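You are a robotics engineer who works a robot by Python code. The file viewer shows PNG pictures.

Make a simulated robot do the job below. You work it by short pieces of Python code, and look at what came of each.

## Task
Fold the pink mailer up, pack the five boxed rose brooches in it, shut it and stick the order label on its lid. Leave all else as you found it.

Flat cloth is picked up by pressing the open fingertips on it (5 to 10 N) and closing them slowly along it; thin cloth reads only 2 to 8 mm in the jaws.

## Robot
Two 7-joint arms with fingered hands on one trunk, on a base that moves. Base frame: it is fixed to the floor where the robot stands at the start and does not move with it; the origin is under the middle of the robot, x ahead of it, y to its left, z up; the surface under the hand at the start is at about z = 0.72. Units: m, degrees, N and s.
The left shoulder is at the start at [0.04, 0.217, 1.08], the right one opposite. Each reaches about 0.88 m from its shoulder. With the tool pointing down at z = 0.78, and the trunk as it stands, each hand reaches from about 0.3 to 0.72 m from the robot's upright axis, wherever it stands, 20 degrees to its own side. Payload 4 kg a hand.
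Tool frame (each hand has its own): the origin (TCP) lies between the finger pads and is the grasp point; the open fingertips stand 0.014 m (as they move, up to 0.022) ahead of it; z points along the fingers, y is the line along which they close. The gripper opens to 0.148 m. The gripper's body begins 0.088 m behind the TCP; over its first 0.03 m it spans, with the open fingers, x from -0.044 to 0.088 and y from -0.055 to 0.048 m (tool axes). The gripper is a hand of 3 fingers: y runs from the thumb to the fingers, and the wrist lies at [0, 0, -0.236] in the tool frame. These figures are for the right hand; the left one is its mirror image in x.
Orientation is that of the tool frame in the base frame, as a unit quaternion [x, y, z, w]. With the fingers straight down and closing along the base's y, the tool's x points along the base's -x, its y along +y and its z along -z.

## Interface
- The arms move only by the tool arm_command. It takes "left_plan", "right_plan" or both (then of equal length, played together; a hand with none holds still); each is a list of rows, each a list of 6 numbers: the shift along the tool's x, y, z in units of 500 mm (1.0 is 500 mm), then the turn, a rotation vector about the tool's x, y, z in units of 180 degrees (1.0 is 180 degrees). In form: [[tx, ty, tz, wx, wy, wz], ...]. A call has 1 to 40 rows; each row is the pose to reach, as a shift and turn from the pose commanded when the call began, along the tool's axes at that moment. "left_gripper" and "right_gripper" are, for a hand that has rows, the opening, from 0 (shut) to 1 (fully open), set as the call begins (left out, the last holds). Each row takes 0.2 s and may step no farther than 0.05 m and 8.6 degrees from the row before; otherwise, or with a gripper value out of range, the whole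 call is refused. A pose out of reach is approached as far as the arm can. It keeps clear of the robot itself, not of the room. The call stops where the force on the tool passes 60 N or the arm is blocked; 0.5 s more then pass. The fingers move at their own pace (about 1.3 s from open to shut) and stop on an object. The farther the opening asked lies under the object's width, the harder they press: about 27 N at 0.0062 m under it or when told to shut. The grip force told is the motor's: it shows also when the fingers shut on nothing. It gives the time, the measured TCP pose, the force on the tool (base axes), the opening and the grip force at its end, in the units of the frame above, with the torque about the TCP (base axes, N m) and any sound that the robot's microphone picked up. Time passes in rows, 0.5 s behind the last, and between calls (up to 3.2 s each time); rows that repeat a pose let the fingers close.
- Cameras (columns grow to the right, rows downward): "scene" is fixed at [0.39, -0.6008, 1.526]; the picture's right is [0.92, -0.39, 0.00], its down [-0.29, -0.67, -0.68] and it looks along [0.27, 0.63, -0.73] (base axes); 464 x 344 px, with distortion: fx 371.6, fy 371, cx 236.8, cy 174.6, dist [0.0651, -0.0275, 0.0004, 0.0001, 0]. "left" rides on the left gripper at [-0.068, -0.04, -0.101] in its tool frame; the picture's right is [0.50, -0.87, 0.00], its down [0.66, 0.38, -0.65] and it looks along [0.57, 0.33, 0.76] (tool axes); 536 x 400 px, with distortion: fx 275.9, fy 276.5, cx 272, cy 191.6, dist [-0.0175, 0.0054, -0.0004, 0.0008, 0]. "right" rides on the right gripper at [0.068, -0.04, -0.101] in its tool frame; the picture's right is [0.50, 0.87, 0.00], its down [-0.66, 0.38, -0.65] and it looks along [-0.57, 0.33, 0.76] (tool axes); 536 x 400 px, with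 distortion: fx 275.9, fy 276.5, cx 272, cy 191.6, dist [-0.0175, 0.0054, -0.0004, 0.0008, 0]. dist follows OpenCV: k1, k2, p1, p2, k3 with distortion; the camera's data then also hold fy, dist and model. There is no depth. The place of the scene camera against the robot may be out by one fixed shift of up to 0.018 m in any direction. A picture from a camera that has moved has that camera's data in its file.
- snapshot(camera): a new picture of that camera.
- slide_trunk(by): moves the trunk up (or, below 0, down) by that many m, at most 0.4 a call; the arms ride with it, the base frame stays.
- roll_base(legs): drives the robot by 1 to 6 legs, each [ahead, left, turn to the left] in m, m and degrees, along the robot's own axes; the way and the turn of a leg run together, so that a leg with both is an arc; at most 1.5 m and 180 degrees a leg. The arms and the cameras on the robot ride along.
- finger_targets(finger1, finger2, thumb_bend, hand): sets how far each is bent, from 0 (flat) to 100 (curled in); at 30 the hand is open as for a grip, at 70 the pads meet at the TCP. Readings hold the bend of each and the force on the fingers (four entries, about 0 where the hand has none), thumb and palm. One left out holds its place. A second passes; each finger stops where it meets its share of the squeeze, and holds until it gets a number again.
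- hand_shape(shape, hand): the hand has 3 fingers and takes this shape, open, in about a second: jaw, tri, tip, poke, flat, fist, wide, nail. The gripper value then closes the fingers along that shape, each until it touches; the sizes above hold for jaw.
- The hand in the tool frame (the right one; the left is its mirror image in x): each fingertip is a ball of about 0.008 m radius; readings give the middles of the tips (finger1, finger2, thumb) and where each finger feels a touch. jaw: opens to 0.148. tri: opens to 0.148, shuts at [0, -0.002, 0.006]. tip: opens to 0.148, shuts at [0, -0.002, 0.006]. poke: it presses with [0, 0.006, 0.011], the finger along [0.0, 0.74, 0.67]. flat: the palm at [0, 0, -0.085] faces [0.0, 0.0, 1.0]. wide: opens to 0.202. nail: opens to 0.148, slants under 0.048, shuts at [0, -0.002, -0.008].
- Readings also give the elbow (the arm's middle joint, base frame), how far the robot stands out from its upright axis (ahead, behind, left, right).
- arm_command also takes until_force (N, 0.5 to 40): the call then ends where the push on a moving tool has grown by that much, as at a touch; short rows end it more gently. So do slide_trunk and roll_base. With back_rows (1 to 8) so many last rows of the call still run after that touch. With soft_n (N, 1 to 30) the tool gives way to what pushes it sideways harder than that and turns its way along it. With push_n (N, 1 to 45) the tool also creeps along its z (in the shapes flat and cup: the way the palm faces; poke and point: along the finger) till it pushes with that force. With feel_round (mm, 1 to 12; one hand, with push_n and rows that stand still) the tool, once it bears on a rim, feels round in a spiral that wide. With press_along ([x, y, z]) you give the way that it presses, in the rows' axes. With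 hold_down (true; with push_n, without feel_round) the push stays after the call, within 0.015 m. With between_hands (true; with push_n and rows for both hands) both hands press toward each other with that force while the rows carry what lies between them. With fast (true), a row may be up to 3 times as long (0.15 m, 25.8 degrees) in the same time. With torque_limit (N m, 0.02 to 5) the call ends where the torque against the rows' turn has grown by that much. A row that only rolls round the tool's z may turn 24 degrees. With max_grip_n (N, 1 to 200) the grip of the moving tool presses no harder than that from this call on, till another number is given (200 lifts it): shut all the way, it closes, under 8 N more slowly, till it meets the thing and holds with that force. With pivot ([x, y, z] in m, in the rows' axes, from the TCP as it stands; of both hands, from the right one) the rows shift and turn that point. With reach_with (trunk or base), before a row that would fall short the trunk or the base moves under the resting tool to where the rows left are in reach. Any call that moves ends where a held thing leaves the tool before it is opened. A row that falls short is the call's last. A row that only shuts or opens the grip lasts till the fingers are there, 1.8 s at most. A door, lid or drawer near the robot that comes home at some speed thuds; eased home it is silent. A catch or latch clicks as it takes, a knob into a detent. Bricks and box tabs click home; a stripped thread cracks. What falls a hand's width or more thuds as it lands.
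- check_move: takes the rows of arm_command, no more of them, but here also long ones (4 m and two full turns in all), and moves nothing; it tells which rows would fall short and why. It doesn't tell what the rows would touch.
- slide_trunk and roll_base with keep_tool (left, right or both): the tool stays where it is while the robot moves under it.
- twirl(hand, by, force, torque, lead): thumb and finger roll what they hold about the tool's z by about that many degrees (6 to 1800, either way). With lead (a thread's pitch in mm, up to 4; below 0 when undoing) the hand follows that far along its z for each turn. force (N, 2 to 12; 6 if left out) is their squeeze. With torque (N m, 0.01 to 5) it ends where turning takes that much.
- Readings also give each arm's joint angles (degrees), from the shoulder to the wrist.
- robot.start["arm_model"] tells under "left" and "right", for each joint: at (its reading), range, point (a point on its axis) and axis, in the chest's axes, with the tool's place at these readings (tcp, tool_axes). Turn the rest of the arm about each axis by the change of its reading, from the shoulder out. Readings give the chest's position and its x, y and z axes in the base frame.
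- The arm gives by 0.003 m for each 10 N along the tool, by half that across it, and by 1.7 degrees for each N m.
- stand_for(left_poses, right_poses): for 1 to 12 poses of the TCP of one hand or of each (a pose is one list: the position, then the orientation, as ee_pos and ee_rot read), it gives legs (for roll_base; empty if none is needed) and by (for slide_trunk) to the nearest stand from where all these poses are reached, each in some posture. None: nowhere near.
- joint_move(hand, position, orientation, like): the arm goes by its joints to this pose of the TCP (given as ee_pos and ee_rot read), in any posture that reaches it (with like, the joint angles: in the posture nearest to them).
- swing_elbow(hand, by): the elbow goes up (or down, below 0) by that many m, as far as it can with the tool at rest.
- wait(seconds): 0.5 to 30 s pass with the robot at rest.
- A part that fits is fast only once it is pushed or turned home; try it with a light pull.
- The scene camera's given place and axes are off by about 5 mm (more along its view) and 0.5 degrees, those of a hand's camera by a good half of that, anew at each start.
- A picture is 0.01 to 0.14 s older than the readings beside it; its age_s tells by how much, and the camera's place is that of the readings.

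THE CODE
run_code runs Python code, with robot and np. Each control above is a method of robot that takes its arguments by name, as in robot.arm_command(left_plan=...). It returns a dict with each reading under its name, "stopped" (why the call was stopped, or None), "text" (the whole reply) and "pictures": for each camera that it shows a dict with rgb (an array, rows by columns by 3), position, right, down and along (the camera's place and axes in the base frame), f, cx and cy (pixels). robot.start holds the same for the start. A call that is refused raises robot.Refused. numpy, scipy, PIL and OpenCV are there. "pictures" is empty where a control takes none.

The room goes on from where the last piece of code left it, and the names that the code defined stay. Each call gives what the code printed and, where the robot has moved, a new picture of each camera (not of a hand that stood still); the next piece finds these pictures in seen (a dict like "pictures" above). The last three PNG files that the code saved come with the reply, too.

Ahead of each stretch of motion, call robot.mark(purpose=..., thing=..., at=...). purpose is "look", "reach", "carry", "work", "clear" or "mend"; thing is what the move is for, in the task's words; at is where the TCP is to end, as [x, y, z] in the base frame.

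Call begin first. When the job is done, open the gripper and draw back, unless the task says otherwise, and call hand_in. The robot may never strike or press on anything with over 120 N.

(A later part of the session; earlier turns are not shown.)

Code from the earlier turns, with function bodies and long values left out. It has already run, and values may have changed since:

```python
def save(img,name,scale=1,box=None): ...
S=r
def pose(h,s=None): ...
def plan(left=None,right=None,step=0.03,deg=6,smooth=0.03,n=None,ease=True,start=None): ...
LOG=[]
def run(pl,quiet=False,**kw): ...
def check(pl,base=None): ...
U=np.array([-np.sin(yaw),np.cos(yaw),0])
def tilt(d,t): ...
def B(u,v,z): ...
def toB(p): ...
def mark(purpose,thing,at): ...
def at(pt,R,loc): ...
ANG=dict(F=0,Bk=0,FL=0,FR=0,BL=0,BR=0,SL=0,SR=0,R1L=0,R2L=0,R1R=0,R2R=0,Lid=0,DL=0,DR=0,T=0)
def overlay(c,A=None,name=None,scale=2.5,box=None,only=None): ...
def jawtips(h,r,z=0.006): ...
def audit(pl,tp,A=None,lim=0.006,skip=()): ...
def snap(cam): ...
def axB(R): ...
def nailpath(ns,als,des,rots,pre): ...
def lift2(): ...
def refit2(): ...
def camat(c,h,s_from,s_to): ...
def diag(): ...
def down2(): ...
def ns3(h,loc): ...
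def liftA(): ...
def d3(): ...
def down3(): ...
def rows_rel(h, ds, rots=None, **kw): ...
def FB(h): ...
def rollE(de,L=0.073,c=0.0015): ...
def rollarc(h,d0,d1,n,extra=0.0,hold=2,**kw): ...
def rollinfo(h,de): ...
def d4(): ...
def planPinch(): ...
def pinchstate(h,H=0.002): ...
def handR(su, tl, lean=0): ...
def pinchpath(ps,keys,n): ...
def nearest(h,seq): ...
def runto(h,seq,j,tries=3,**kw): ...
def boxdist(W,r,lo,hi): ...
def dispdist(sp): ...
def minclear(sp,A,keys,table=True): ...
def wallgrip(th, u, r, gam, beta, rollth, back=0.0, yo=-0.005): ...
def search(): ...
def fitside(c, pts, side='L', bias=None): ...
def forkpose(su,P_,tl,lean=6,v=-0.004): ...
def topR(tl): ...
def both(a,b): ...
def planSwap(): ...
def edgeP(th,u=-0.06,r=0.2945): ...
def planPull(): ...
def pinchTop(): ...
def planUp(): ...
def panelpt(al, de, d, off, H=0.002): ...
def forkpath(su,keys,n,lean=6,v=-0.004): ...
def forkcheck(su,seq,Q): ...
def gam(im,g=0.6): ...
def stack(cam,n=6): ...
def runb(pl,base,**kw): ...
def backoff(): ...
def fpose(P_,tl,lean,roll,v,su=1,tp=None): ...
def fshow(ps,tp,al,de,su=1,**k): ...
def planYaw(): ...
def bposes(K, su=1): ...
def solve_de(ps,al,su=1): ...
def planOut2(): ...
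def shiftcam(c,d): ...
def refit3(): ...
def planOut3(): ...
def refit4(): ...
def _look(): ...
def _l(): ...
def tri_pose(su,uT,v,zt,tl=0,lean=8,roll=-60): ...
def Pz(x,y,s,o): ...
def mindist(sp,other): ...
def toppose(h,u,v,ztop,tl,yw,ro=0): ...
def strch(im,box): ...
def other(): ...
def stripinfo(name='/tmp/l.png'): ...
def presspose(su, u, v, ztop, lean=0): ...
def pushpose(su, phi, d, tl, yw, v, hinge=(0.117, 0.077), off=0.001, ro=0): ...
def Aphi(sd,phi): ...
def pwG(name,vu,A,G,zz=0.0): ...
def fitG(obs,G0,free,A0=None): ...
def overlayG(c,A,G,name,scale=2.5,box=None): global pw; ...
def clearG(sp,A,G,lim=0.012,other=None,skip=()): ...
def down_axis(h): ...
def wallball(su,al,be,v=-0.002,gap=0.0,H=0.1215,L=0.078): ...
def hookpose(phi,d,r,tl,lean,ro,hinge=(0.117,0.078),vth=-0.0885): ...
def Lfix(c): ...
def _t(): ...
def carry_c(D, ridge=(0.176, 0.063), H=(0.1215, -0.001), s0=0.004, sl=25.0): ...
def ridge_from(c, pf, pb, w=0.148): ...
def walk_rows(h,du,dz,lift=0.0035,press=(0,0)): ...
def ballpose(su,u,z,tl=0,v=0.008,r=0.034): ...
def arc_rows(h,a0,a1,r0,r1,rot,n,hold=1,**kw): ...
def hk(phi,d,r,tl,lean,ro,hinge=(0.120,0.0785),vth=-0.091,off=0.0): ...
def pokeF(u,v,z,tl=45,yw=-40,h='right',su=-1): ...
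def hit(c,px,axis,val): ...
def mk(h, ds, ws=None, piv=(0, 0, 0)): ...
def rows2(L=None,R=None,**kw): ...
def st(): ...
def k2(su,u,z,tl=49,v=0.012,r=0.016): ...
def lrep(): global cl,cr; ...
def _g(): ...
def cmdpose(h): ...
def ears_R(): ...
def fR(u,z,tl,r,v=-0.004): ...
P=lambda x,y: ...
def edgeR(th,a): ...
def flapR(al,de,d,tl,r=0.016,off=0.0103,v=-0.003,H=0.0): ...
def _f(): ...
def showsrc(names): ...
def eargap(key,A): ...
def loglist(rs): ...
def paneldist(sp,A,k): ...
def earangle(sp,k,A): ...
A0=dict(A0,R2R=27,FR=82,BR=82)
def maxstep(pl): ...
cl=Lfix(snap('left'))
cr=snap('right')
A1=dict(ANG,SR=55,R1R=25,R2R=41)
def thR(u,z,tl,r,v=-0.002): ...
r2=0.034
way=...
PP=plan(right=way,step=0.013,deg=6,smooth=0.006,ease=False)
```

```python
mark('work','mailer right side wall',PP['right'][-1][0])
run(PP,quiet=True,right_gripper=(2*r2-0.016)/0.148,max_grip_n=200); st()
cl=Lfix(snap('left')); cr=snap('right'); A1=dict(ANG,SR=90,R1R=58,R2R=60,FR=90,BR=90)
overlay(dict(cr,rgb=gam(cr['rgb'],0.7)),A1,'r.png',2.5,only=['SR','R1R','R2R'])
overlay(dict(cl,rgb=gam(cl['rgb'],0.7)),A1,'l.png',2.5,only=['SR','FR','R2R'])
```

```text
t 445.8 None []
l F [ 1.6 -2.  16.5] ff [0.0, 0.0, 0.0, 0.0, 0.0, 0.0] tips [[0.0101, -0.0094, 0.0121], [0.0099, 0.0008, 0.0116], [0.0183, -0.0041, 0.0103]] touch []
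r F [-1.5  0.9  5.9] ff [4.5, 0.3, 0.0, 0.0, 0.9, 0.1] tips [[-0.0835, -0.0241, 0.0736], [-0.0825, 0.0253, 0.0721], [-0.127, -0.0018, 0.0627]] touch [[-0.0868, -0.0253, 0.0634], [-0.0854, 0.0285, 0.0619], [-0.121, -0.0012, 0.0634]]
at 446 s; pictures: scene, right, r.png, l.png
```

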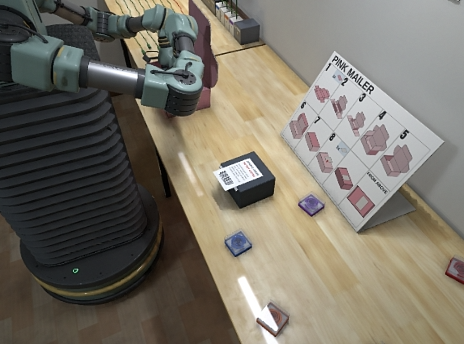

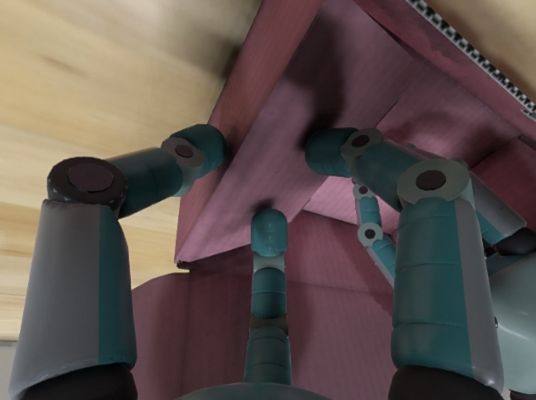

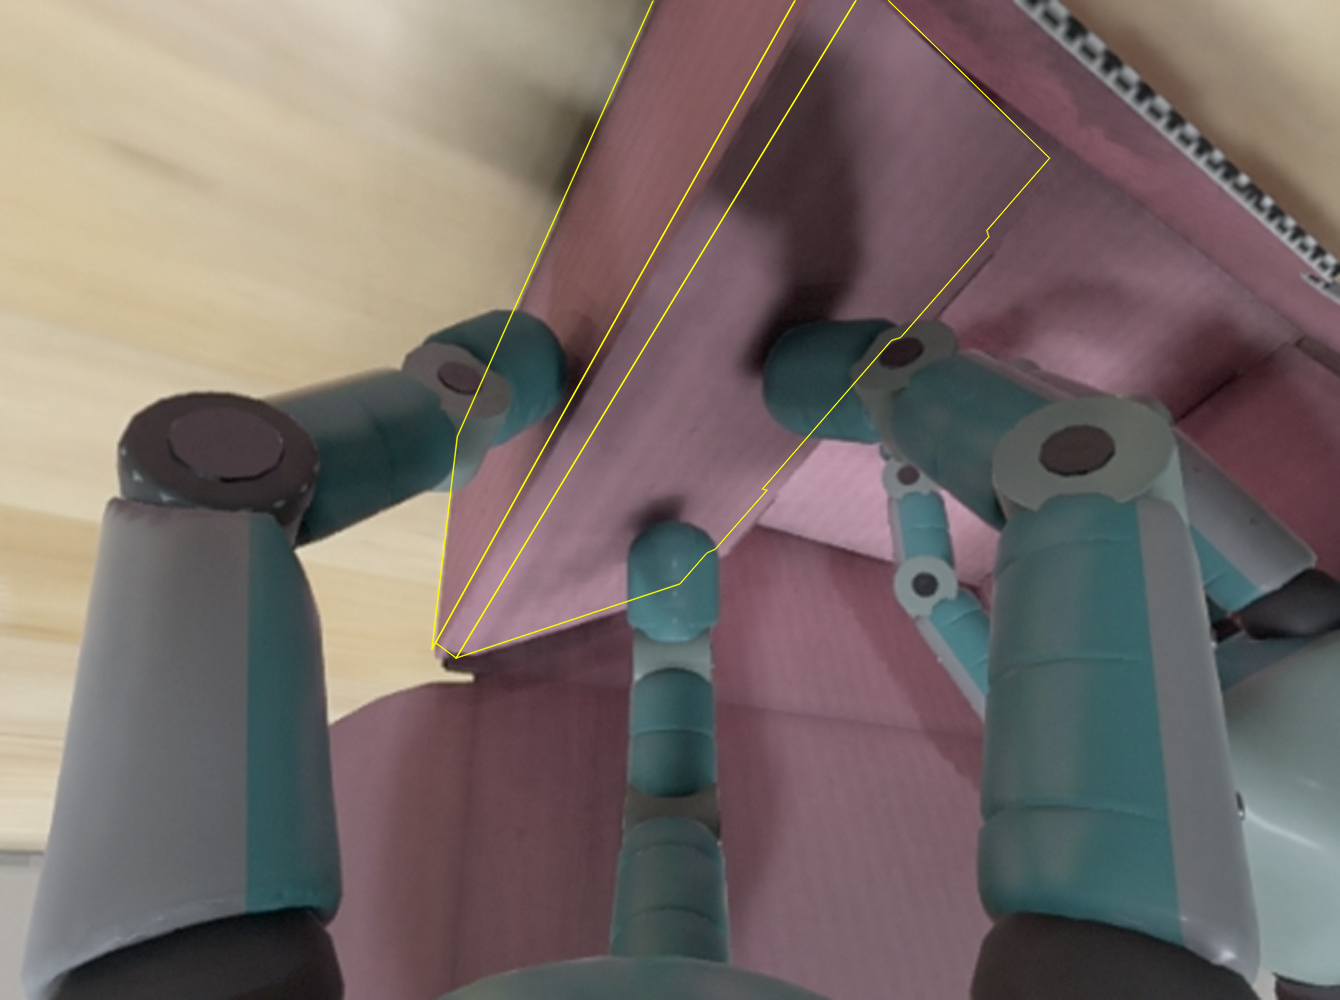

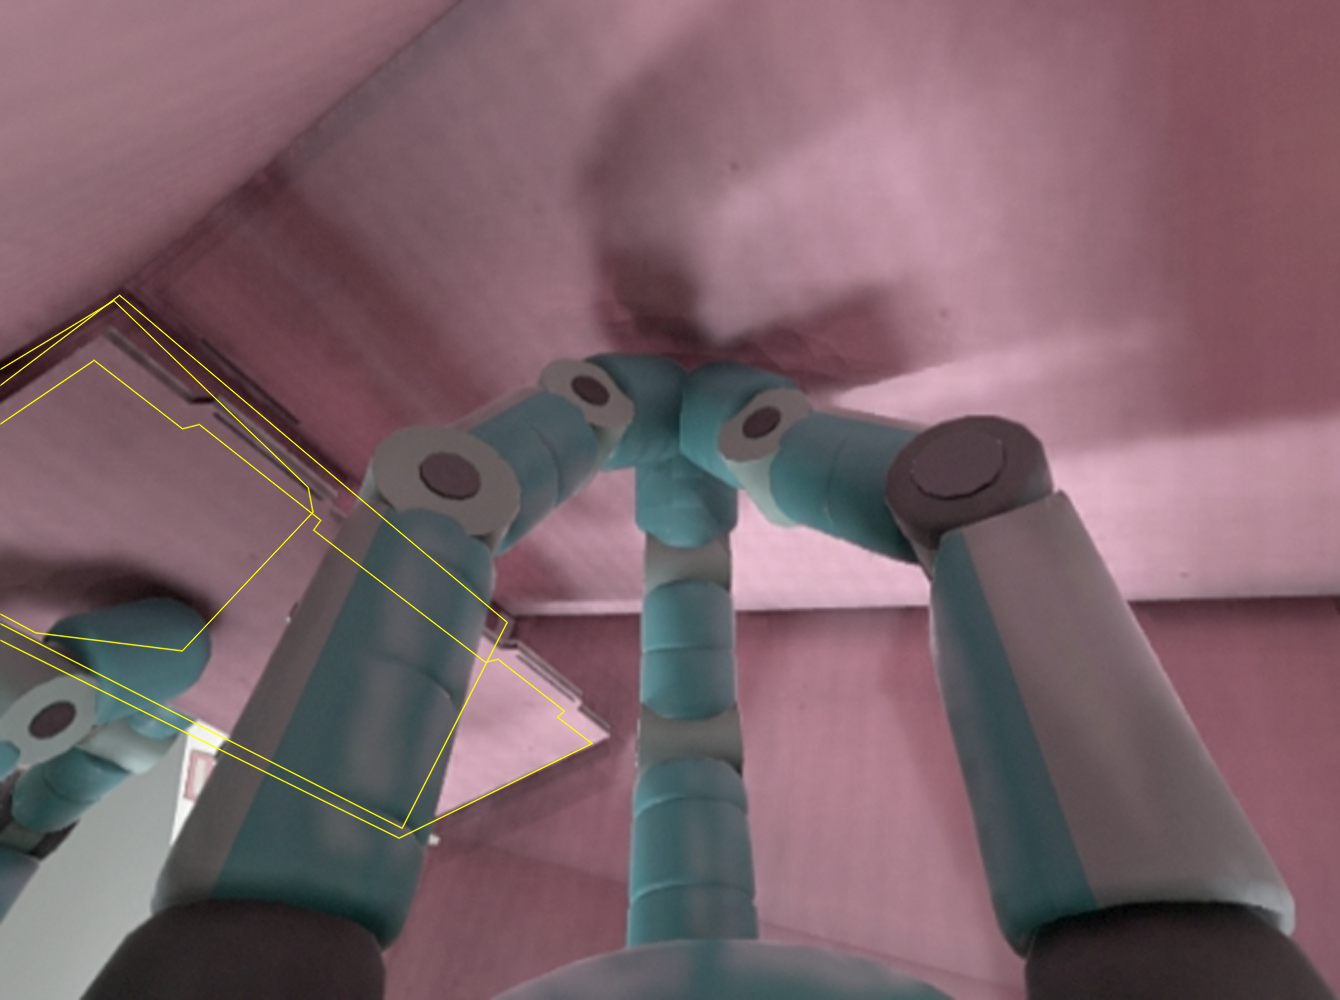

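```python
print({k:S[k] for k in S if k.startswith('right') and k not in ('right_touch',)})
print(toB(pose('right')[0]).round(4),axB(pose('right')[1]), toB(PP['right'][-1][0]).round(4))
save(gam(cr['rgb'],0.6),'r.png',8,(150,190,310,300))
```

```text
{'right_ee_pos': [0.6498, 0.4559, 0.7963], 'right_ee_rot': [-0.002, 0.996, 0.085, 0.003], 'right_force': [0.9, -1.5, 5.9], 'right_moment': [0.04, 0.12, -0.01], 'right_gripper_width': 0.0468, 'right_gripper_force': 1.0, 'right_shape': 'jaw', 'right_bend': [60.0, 57.0, 58.0], 'right_finger forces': [4.5, 0.3, 0.0, 0.0, 0.9, 0.1], 'right_fingertips': [[0.023, 0.0151, 0.0032], [-0.0264, 0.0161, 0.0052], [0.0004, -0.0295, 0.0067]], 'right_joint angles': [70.1, 21.6, -80.4, 102.4, 106.6, -104.2, 20.7], 'right_elbow': [0.5628, 0.1509, 1.0151], "right joints allow a turn about the tool's z of": [160.0, -200.0]}
[-0.0991 -0.0012  0.0743] [[ 0.01 -1.   -0.01]
 [ 0.99  0.01  0.17]
 [ 0.17  0.01 -0.99]] [-0.0986 -0.002   0.0728]
at 446 s; pictures: r.png
```

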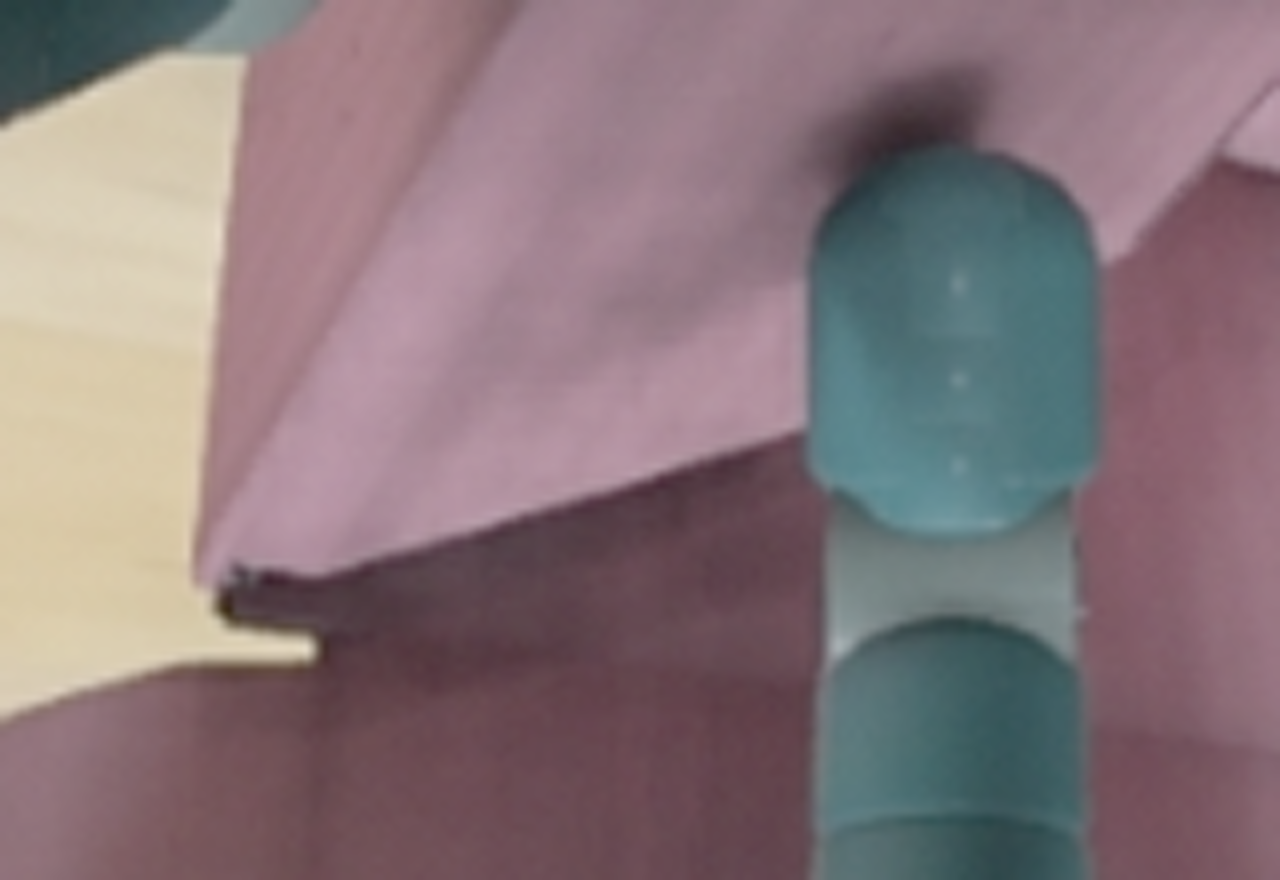

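```python
r2=0.0295
PP=plan(right=[thR(-0.1277,0.055,5,r2),thR(-0.1277,0.045,1,r2),thR(-0.1277,0.033,0,r2)],step=0.008,deg=4,smooth=0.004,ease=False); PP['right'].append(PP['right'][-1])
print(len(PP['right']),maxstep(PP)); check(PP); audit(PP,{'right':jawtips('right',r2)},dict(ANG,SR=90,R1R=75,R2R=75,FR=90,BR=90),0.004,skip=('R2R','SR'))
mark('work','mailer right inner wall',PP['right'][-1][0])
run(PP,quiet=True); st()
cl=Lfix(snap('left')); cr=snap('right'); A1=dict(ANG,SR=90,R1R=75,R2R=77,FR=90,BR=90)
overlay(dict(cr,rgb=gam(cr['rgb'],0.7)),A1,'r.png',2.5,only=['SR','R1R','R2R'])
overlay(dict(cl,rgb=gam(cl['rgb'],0.7)),A1,'l.png',2.5,only=['R2R'])
```

```text
6 {'right': (np.float64(0.0071), np.float64(3.14))}
every row is in reach
right fingertips at the last pose, as now bent (base frame): [[0.624, 0.472, 0.755], [0.674, 0.474, 0.754], [0.648, 0.427, 0.753]]
audit 6 rows:
  0 r: th-tip:FR=2 th-tip:R1R=4
  1 r: th-tip:FR=2
  2 r: th-tip:FR=1
  3 r: th-tip:FR=1
  4 r: th-tip:FR=1 th-tip:BR=4
  5 r: th-tip:FR=1 th-tip:BR=4
t 447.4 None []
l F [ 2.  -1.3 16.5] ff [0.1, 0.0, 0.0, 0.0, 0.0, 0.0] tips [[0.0101, -0.0094, 0.0121], [0.0099, 0.0008, 0.0116], [0.0183, -0.0041, 0.0103]] touch []
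r F [-0.6  0.2  2.5] ff [1.7, 0.3, 0.1, 0.0, 2.0, 0.1] tips [[-0.08, -0.0288, 0.0326], [-0.0795, 0.0248, 0.0317], [-0.1271, -0.0037, 0.0319]] touch [[-0.0837, -0.0292, 0.024], [-0.0843, 0.0262, 0.0228], [-0.1197, -0.0032, 0.032]]
at 447 s; pictures: scene, right, r.png, l.png
```

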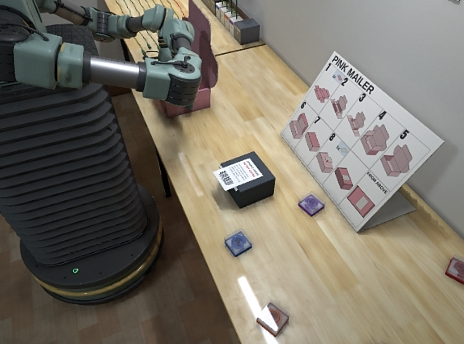

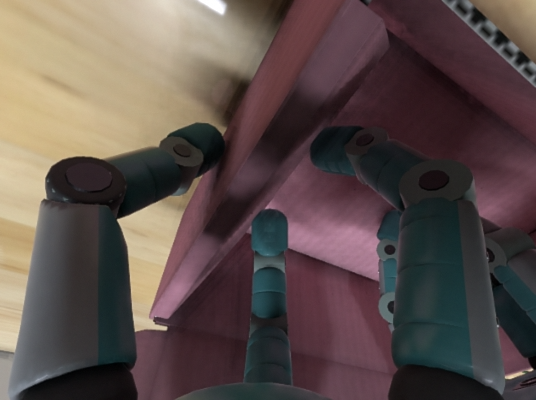

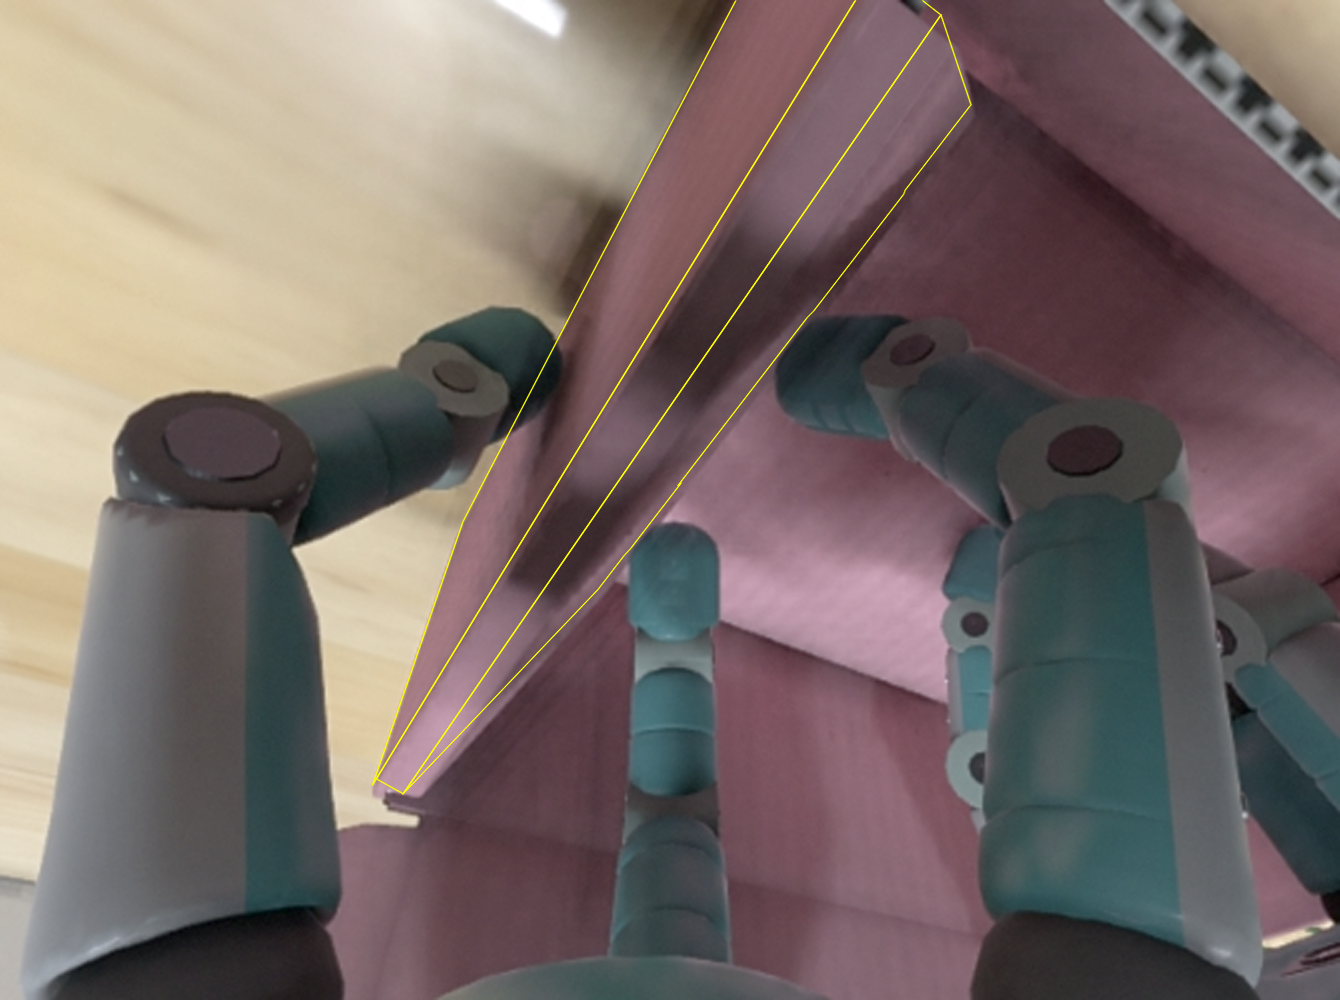

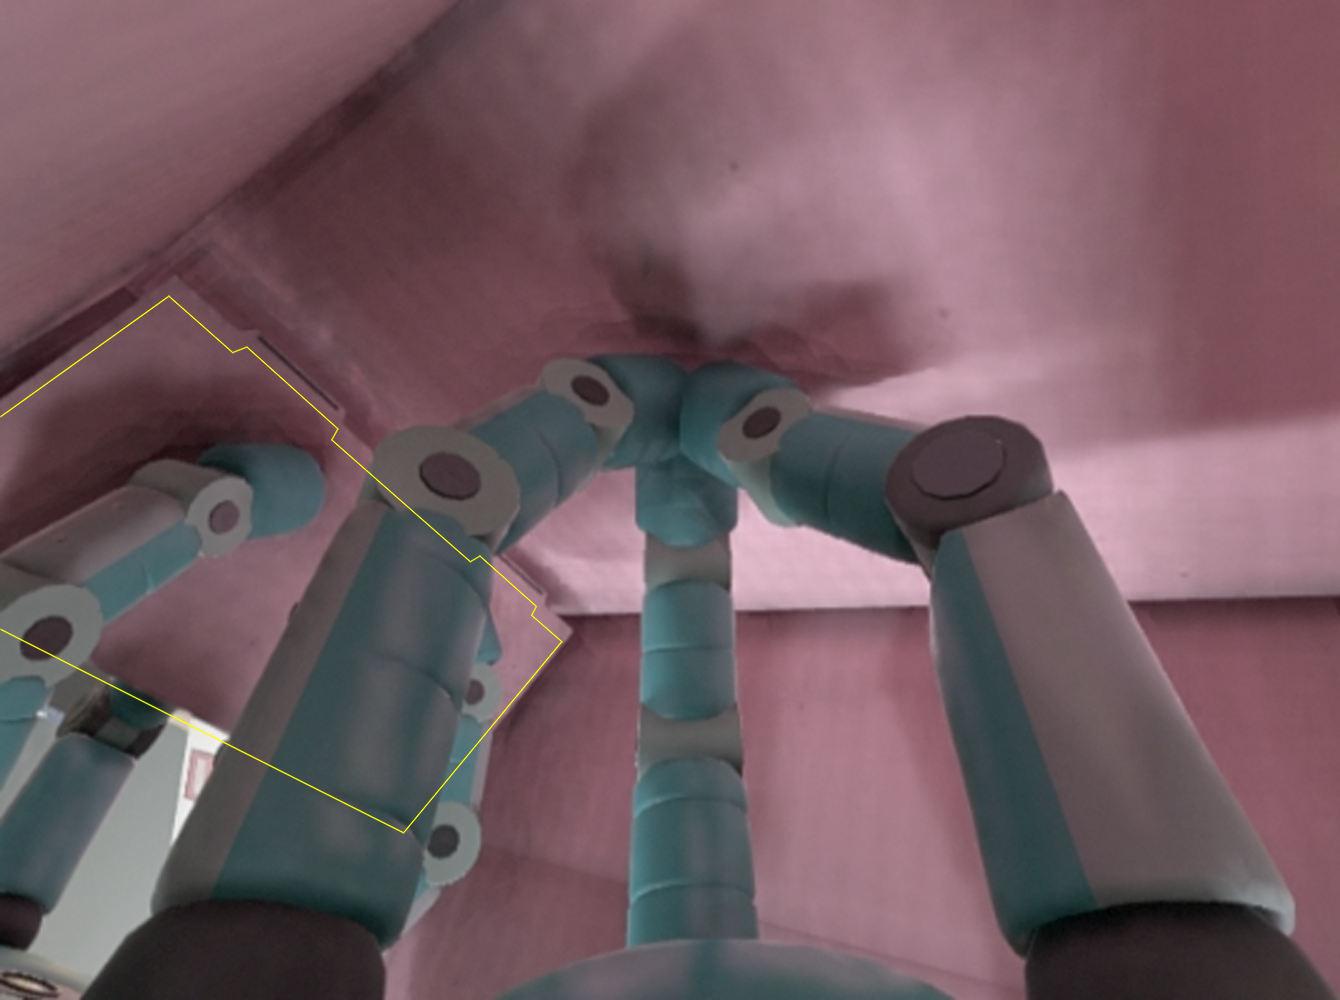

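```python
seenw=set()
for r in LOG:
    for h in ('left','right'):
        w=round(r[h+'_gripper_width'],3)
        if r[h+'_shape']=='jaw' and max(r[h+'_finger forces'])<0.3 and w not in seenw and 0<w<0.07:
            seenw.add(w); print(h,r['t'],r[h+'_gripper_width'],r[h+'_fingertips'])
print(S['right_gripper_width'],S['right_fingertips'],S['right_gripper_force'])
```

```text
right 17.9 0.0371 [[0.0211, 0.012, 0.0059], [-0.0217, 0.0127, 0.0059], [0.0012, -0.0264, 0.0059]]
right 90.3 0.0586 [[0.033, 0.0187, 0.0049], [-0.0334, 0.0195, 0.0061], [-0.0006, -0.0381, 0.0057]]
left 94.1 0.0446 [[-0.0266, 0.0146, 0.0063], [0.0261, 0.0143, 0.0055], [0.0002, -0.0303, 0.0056]]
right 94.1 0.0313 [[0.0208, 0.0116, 0.0058], [-0.0211, 0.0119, 0.0068], [-0.0005, -0.0237, 0.0062]]
right 98.8 0.0433 [[0.0259, 0.0149, 0.0062], [-0.0261, 0.0155, 0.006], [-0.0008, -0.0302, 0.0065]]
right 123.5 0.0397 [[0.0249, 0.0147, 0.0059], [-0.0238, 0.014, 0.0058], [-0.0002, -0.0272, 0.0058]]
left 147.1 0.0394 [[-0.0242, 0.014, 0.0063], [0.0242, 0.0138, 0.0052], [0.0003, -0.0279, 0.0057]]
right 219.2 0.0381 [[0.0231, 0.0142, 0.0062], [-0.023, 0.0144, 0.0055], [0.0002, -0.027, 0.0059]]
left 338.4 0.0523 [[-0.0302, 0.0167, 0.007], [0.0295, 0.0185, 0.0056], [0.0002, -0.0349, 0.006]]
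left 339.8 0.0528 [[-0.0302, 0.0167, 0.007], [0.0299, 0.0171, 0.0059], [0.0002, -0.0349, 0.006]]
right 358.6 0.0296 [[0.0207, 0.0106, 0.0066], [-0.0185, 0.0114, 0.0053], [-0.0001, -0.0227, 0.0062]]
left 371.5 0.0537 [[-0.0303, 0.0175, 0.0054], [0.0313, 0.018, 0.0057], [0.0002, -0.0349, 0.006]]
left 382.7 0.0164 [[-0.0138, 0.007, 0.0062], [0.0143, 0.008, 0.0057], [0.0002, -0.0163, 0.0061]]
left 419.4 0.0439 [[-0.0263, 0.0143, 0.0055], [0.0261, 0.0143, 0.0069], [0.0001, -0.0302, 0.0061]]
right 426.4 0.0174 [[0.0139, 0.0071, 0.0059], [-0.0143, 0.0077, 0.0065], [-0.0003, -0.0155, 0.004]]
0.0471 [[0.0254, 0.016, 0.0052], [-0.0282, 0.0165, 0.0062], [0.0004, -0.0311, 0.0061]] 0.4
at 447 s; pictures: none, as the robot has not moved
```

```python
def pinchstep(r,du,dz=0,w=0,n=2,**kw):
    rows2(R=mk('right',[(du,0,dz)]*n,[(0,w,0)]*n),right_gripper=max(0,(2*r-0.016)/0.148),**kw)
    print('w',S['right_gripper_width'],'gf',S['right_gripper_force']); st()
mark('work','mailer right inner wall',B(-0.113,-0.003,0.038))
pinchstep(0.026,-0.0055,n=1)
if max(S['right_finger forces'])<8: pinchstep(0.0215,-0.0045,n=1)
cl=Lfix(snap('left')); cr=snap('right')
save(gam(cl['rgb'],0.7),'l.png',6,(0,90,180,260)); save(gam(cr['rgb'],0.7),'r.png',2.5)
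```

```text
w 0.0338 gf 8.7
t 448.2 None []
l F [ 2.  -1.7 16.1] ff [0.0, 0.1, 0.0, 0.0, 0.0, 0.1] tips [[0.0101, -0.0094, 0.0122], [0.0099, 0.0008, 0.0117], [0.0183, -0.0041, 0.0104]] touch []
r F [-5.1 -0.9  1.7] ff [12.8, 0.0, 0.1, 0.0, 15.4, 0.0] tips [[-0.0955, -0.0074, 0.038], [-0.0948, 0.0045, 0.0384], [-0.1244, -0.0029, 0.0328]] touch [[-0.0977, -0.0045, 0.0344], None, [-0.1203, -0.002, 0.0325]]
at 448 s; pictures: scene, right, l.png, r.png
```

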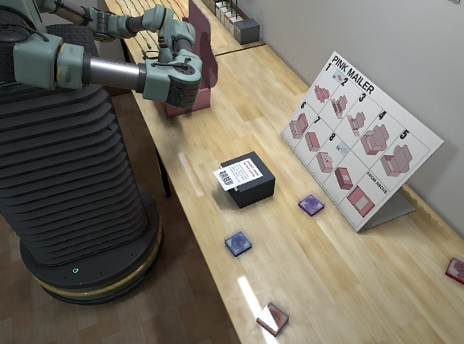

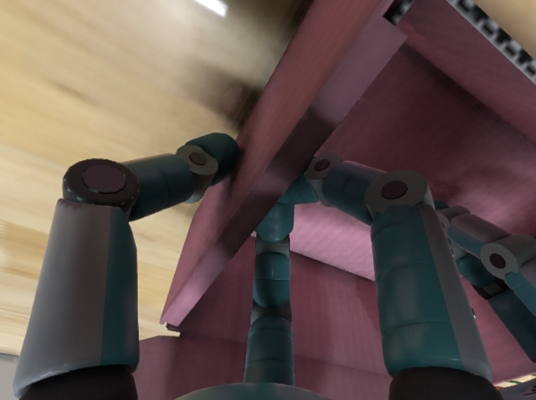

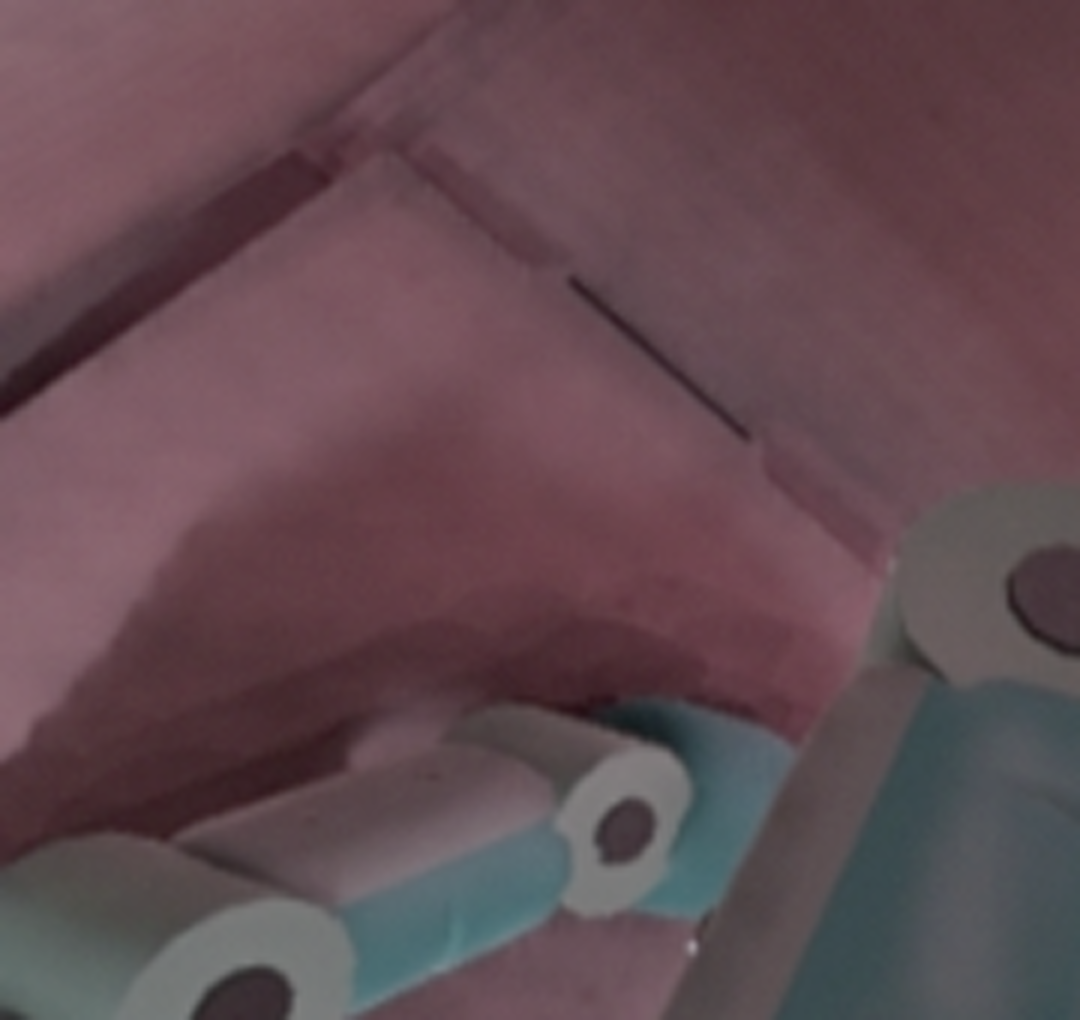

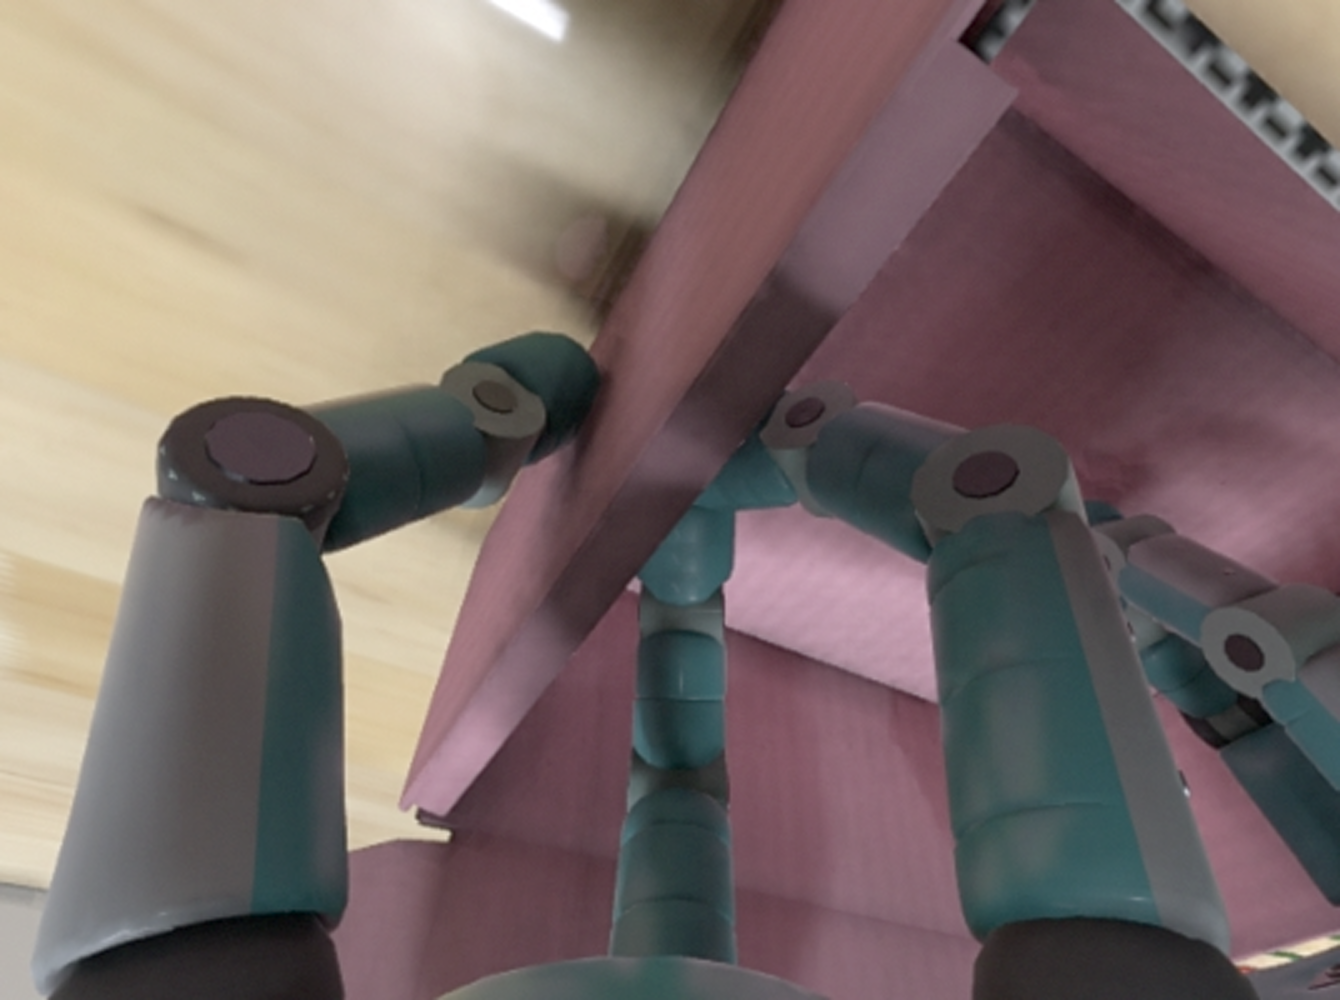

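```python
rows2(R=mk('right',[(-0.003,0,0.0005),(-0.006,0,0.001),(-0.006,0,0.001)]),right_gripper=0.0,max_grip_n=22)
print('w',S['right_gripper_width'],'gf',S['right_gripper_force'],S['right_fingertips']); st()
cl=Lfix(snap('left')); cr=snap('right')
save(gam(cl['rgb'],0.7),'l.png',6,(0,90,180,260)); save(gam(cr['rgb'],0.7),'r.png',2.5)
```

```text
w 0.0226 gf 22.2 [[0.0034, 0.005, 0.0], [-0.0055, 0.0055, -0.0002], [-0.0002, -0.0155, 0.0045]]
t 450.2 None []
l F [ 3.2 -1.4 16.8] ff [0.0, 0.0, 0.0, 0.0, 0.0, 0.0] tips [[0.0101, -0.0093, 0.0121], [0.0099, 0.0009, 0.0117], [0.0183, -0.004, 0.0103]] touch []
r F [-2.2  0.5  0.1] ff [0.0, 0.1, 0.1, 0.1, 16.3, 0.0] tips [[-0.1047, -0.0035, 0.0362], [-0.1042, 0.0054, 0.0364], [-0.1252, 0.0002, 0.0317]] touch [None, None, [-0.12, -0.0003, 0.0315]]
at 450 s; pictures: scene, right, l.png, r.png
```

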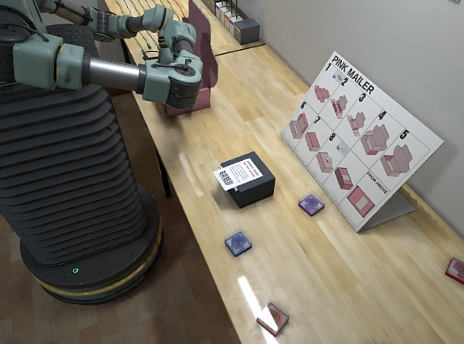

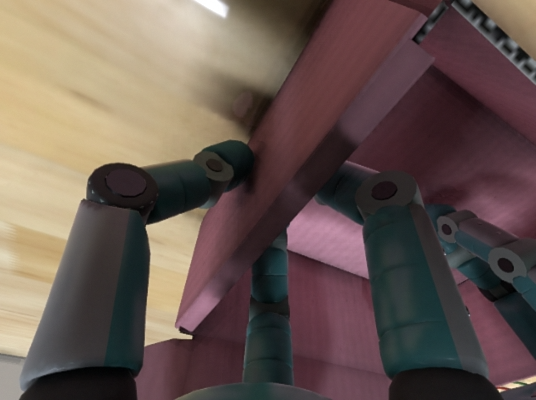

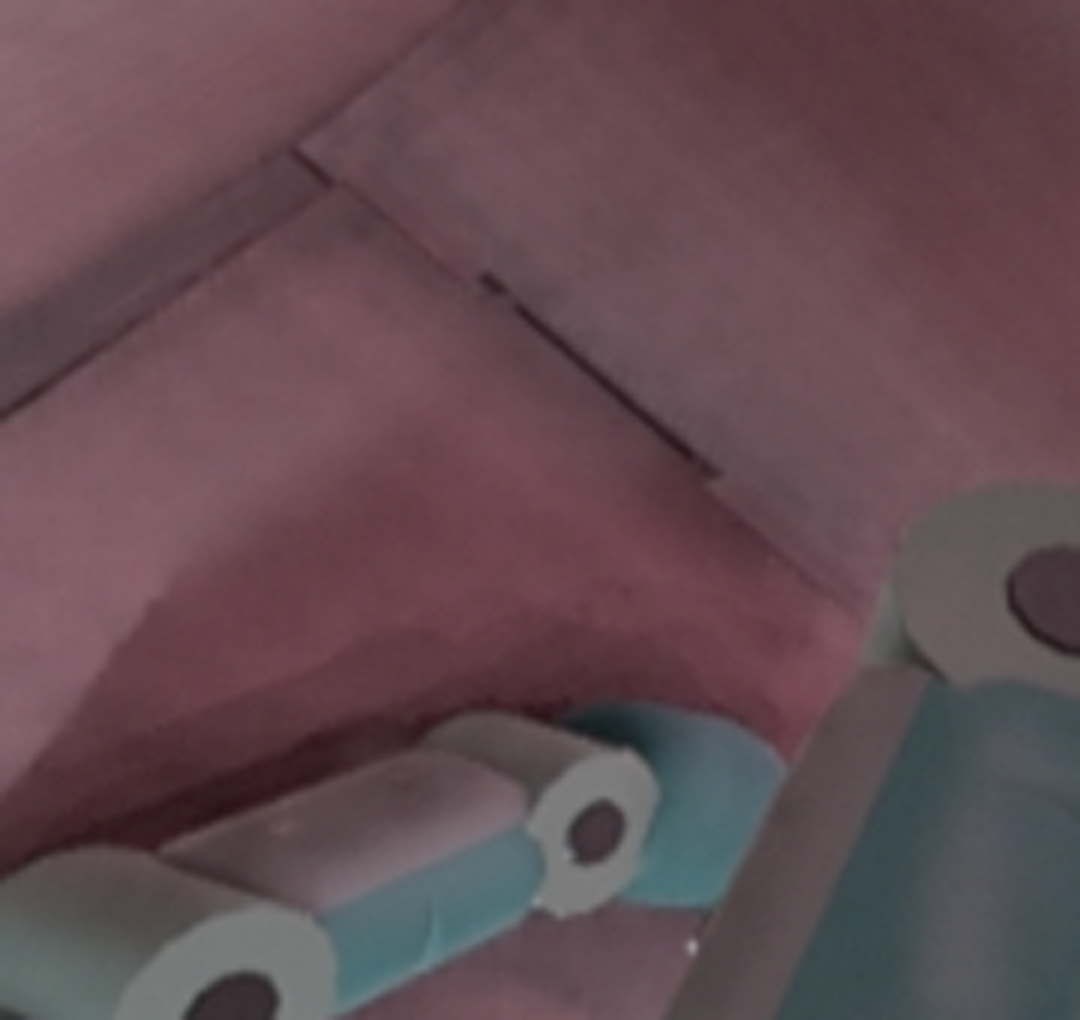

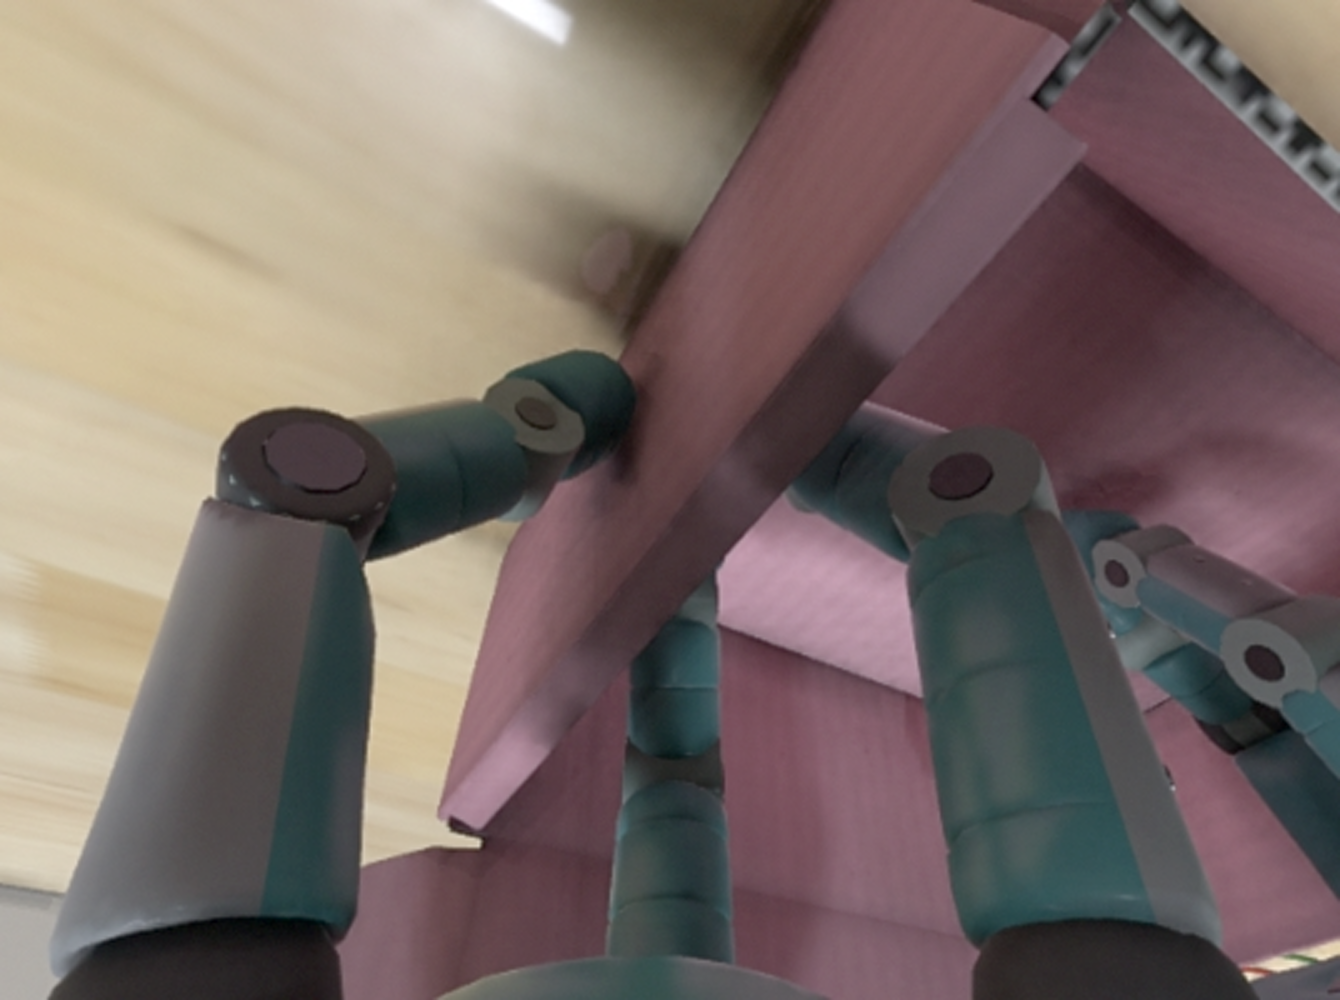

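```python
rows2(R=mk('right',[(-0.0015,0,0),(-0.002,0,-0.002),(-0.002,0,-0.004),(-0.002,0,-0.006),(-0.002,0,-0.008),(-0.002,0,-0.008)]),right_gripper=0.0,max_grip_n=200)
print('w',S['right_gripper_width'],'gf',S['right_gripper_force'],S['right_fingertips']); st()
cl=Lfix(snap('left')); cr=snap('right')
save(gam(cl['rgb'],0.7),'l.png',6,(0,90,180,260)); save(gam(cr['rgb'],0.7),'r.png',2.5)
```

```text
w 0.0206 gf 27.3 [[0.0038, 0.0056, -0.0006], [-0.0055, 0.0055, -0.0002], [-0.0002, -0.0155, 0.0045]]
t 451.6 None []
l F [ 2.3 -1.3 16.2] ff [0.0, 0.0, 0.1, 0.0, 0.1, 0.1] tips [[0.0101, -0.0094, 0.0121], [0.0099, 0.0008, 0.0117], [0.0183, -0.0041, 0.0103]] touch []
r F [-2.8  0.3 10.7] ff [0.1, 0.0, 0.0, 0.0, 24.1, 0.1] tips [[-0.1044, -0.0042, 0.0363], [-0.1045, 0.0051, 0.0359], [-0.1255, -0.0001, 0.0312]] touch [None, None, [-0.1196, -0.0002, 0.0316]]
at 452 s; pictures: scene, l.png, r.png
```

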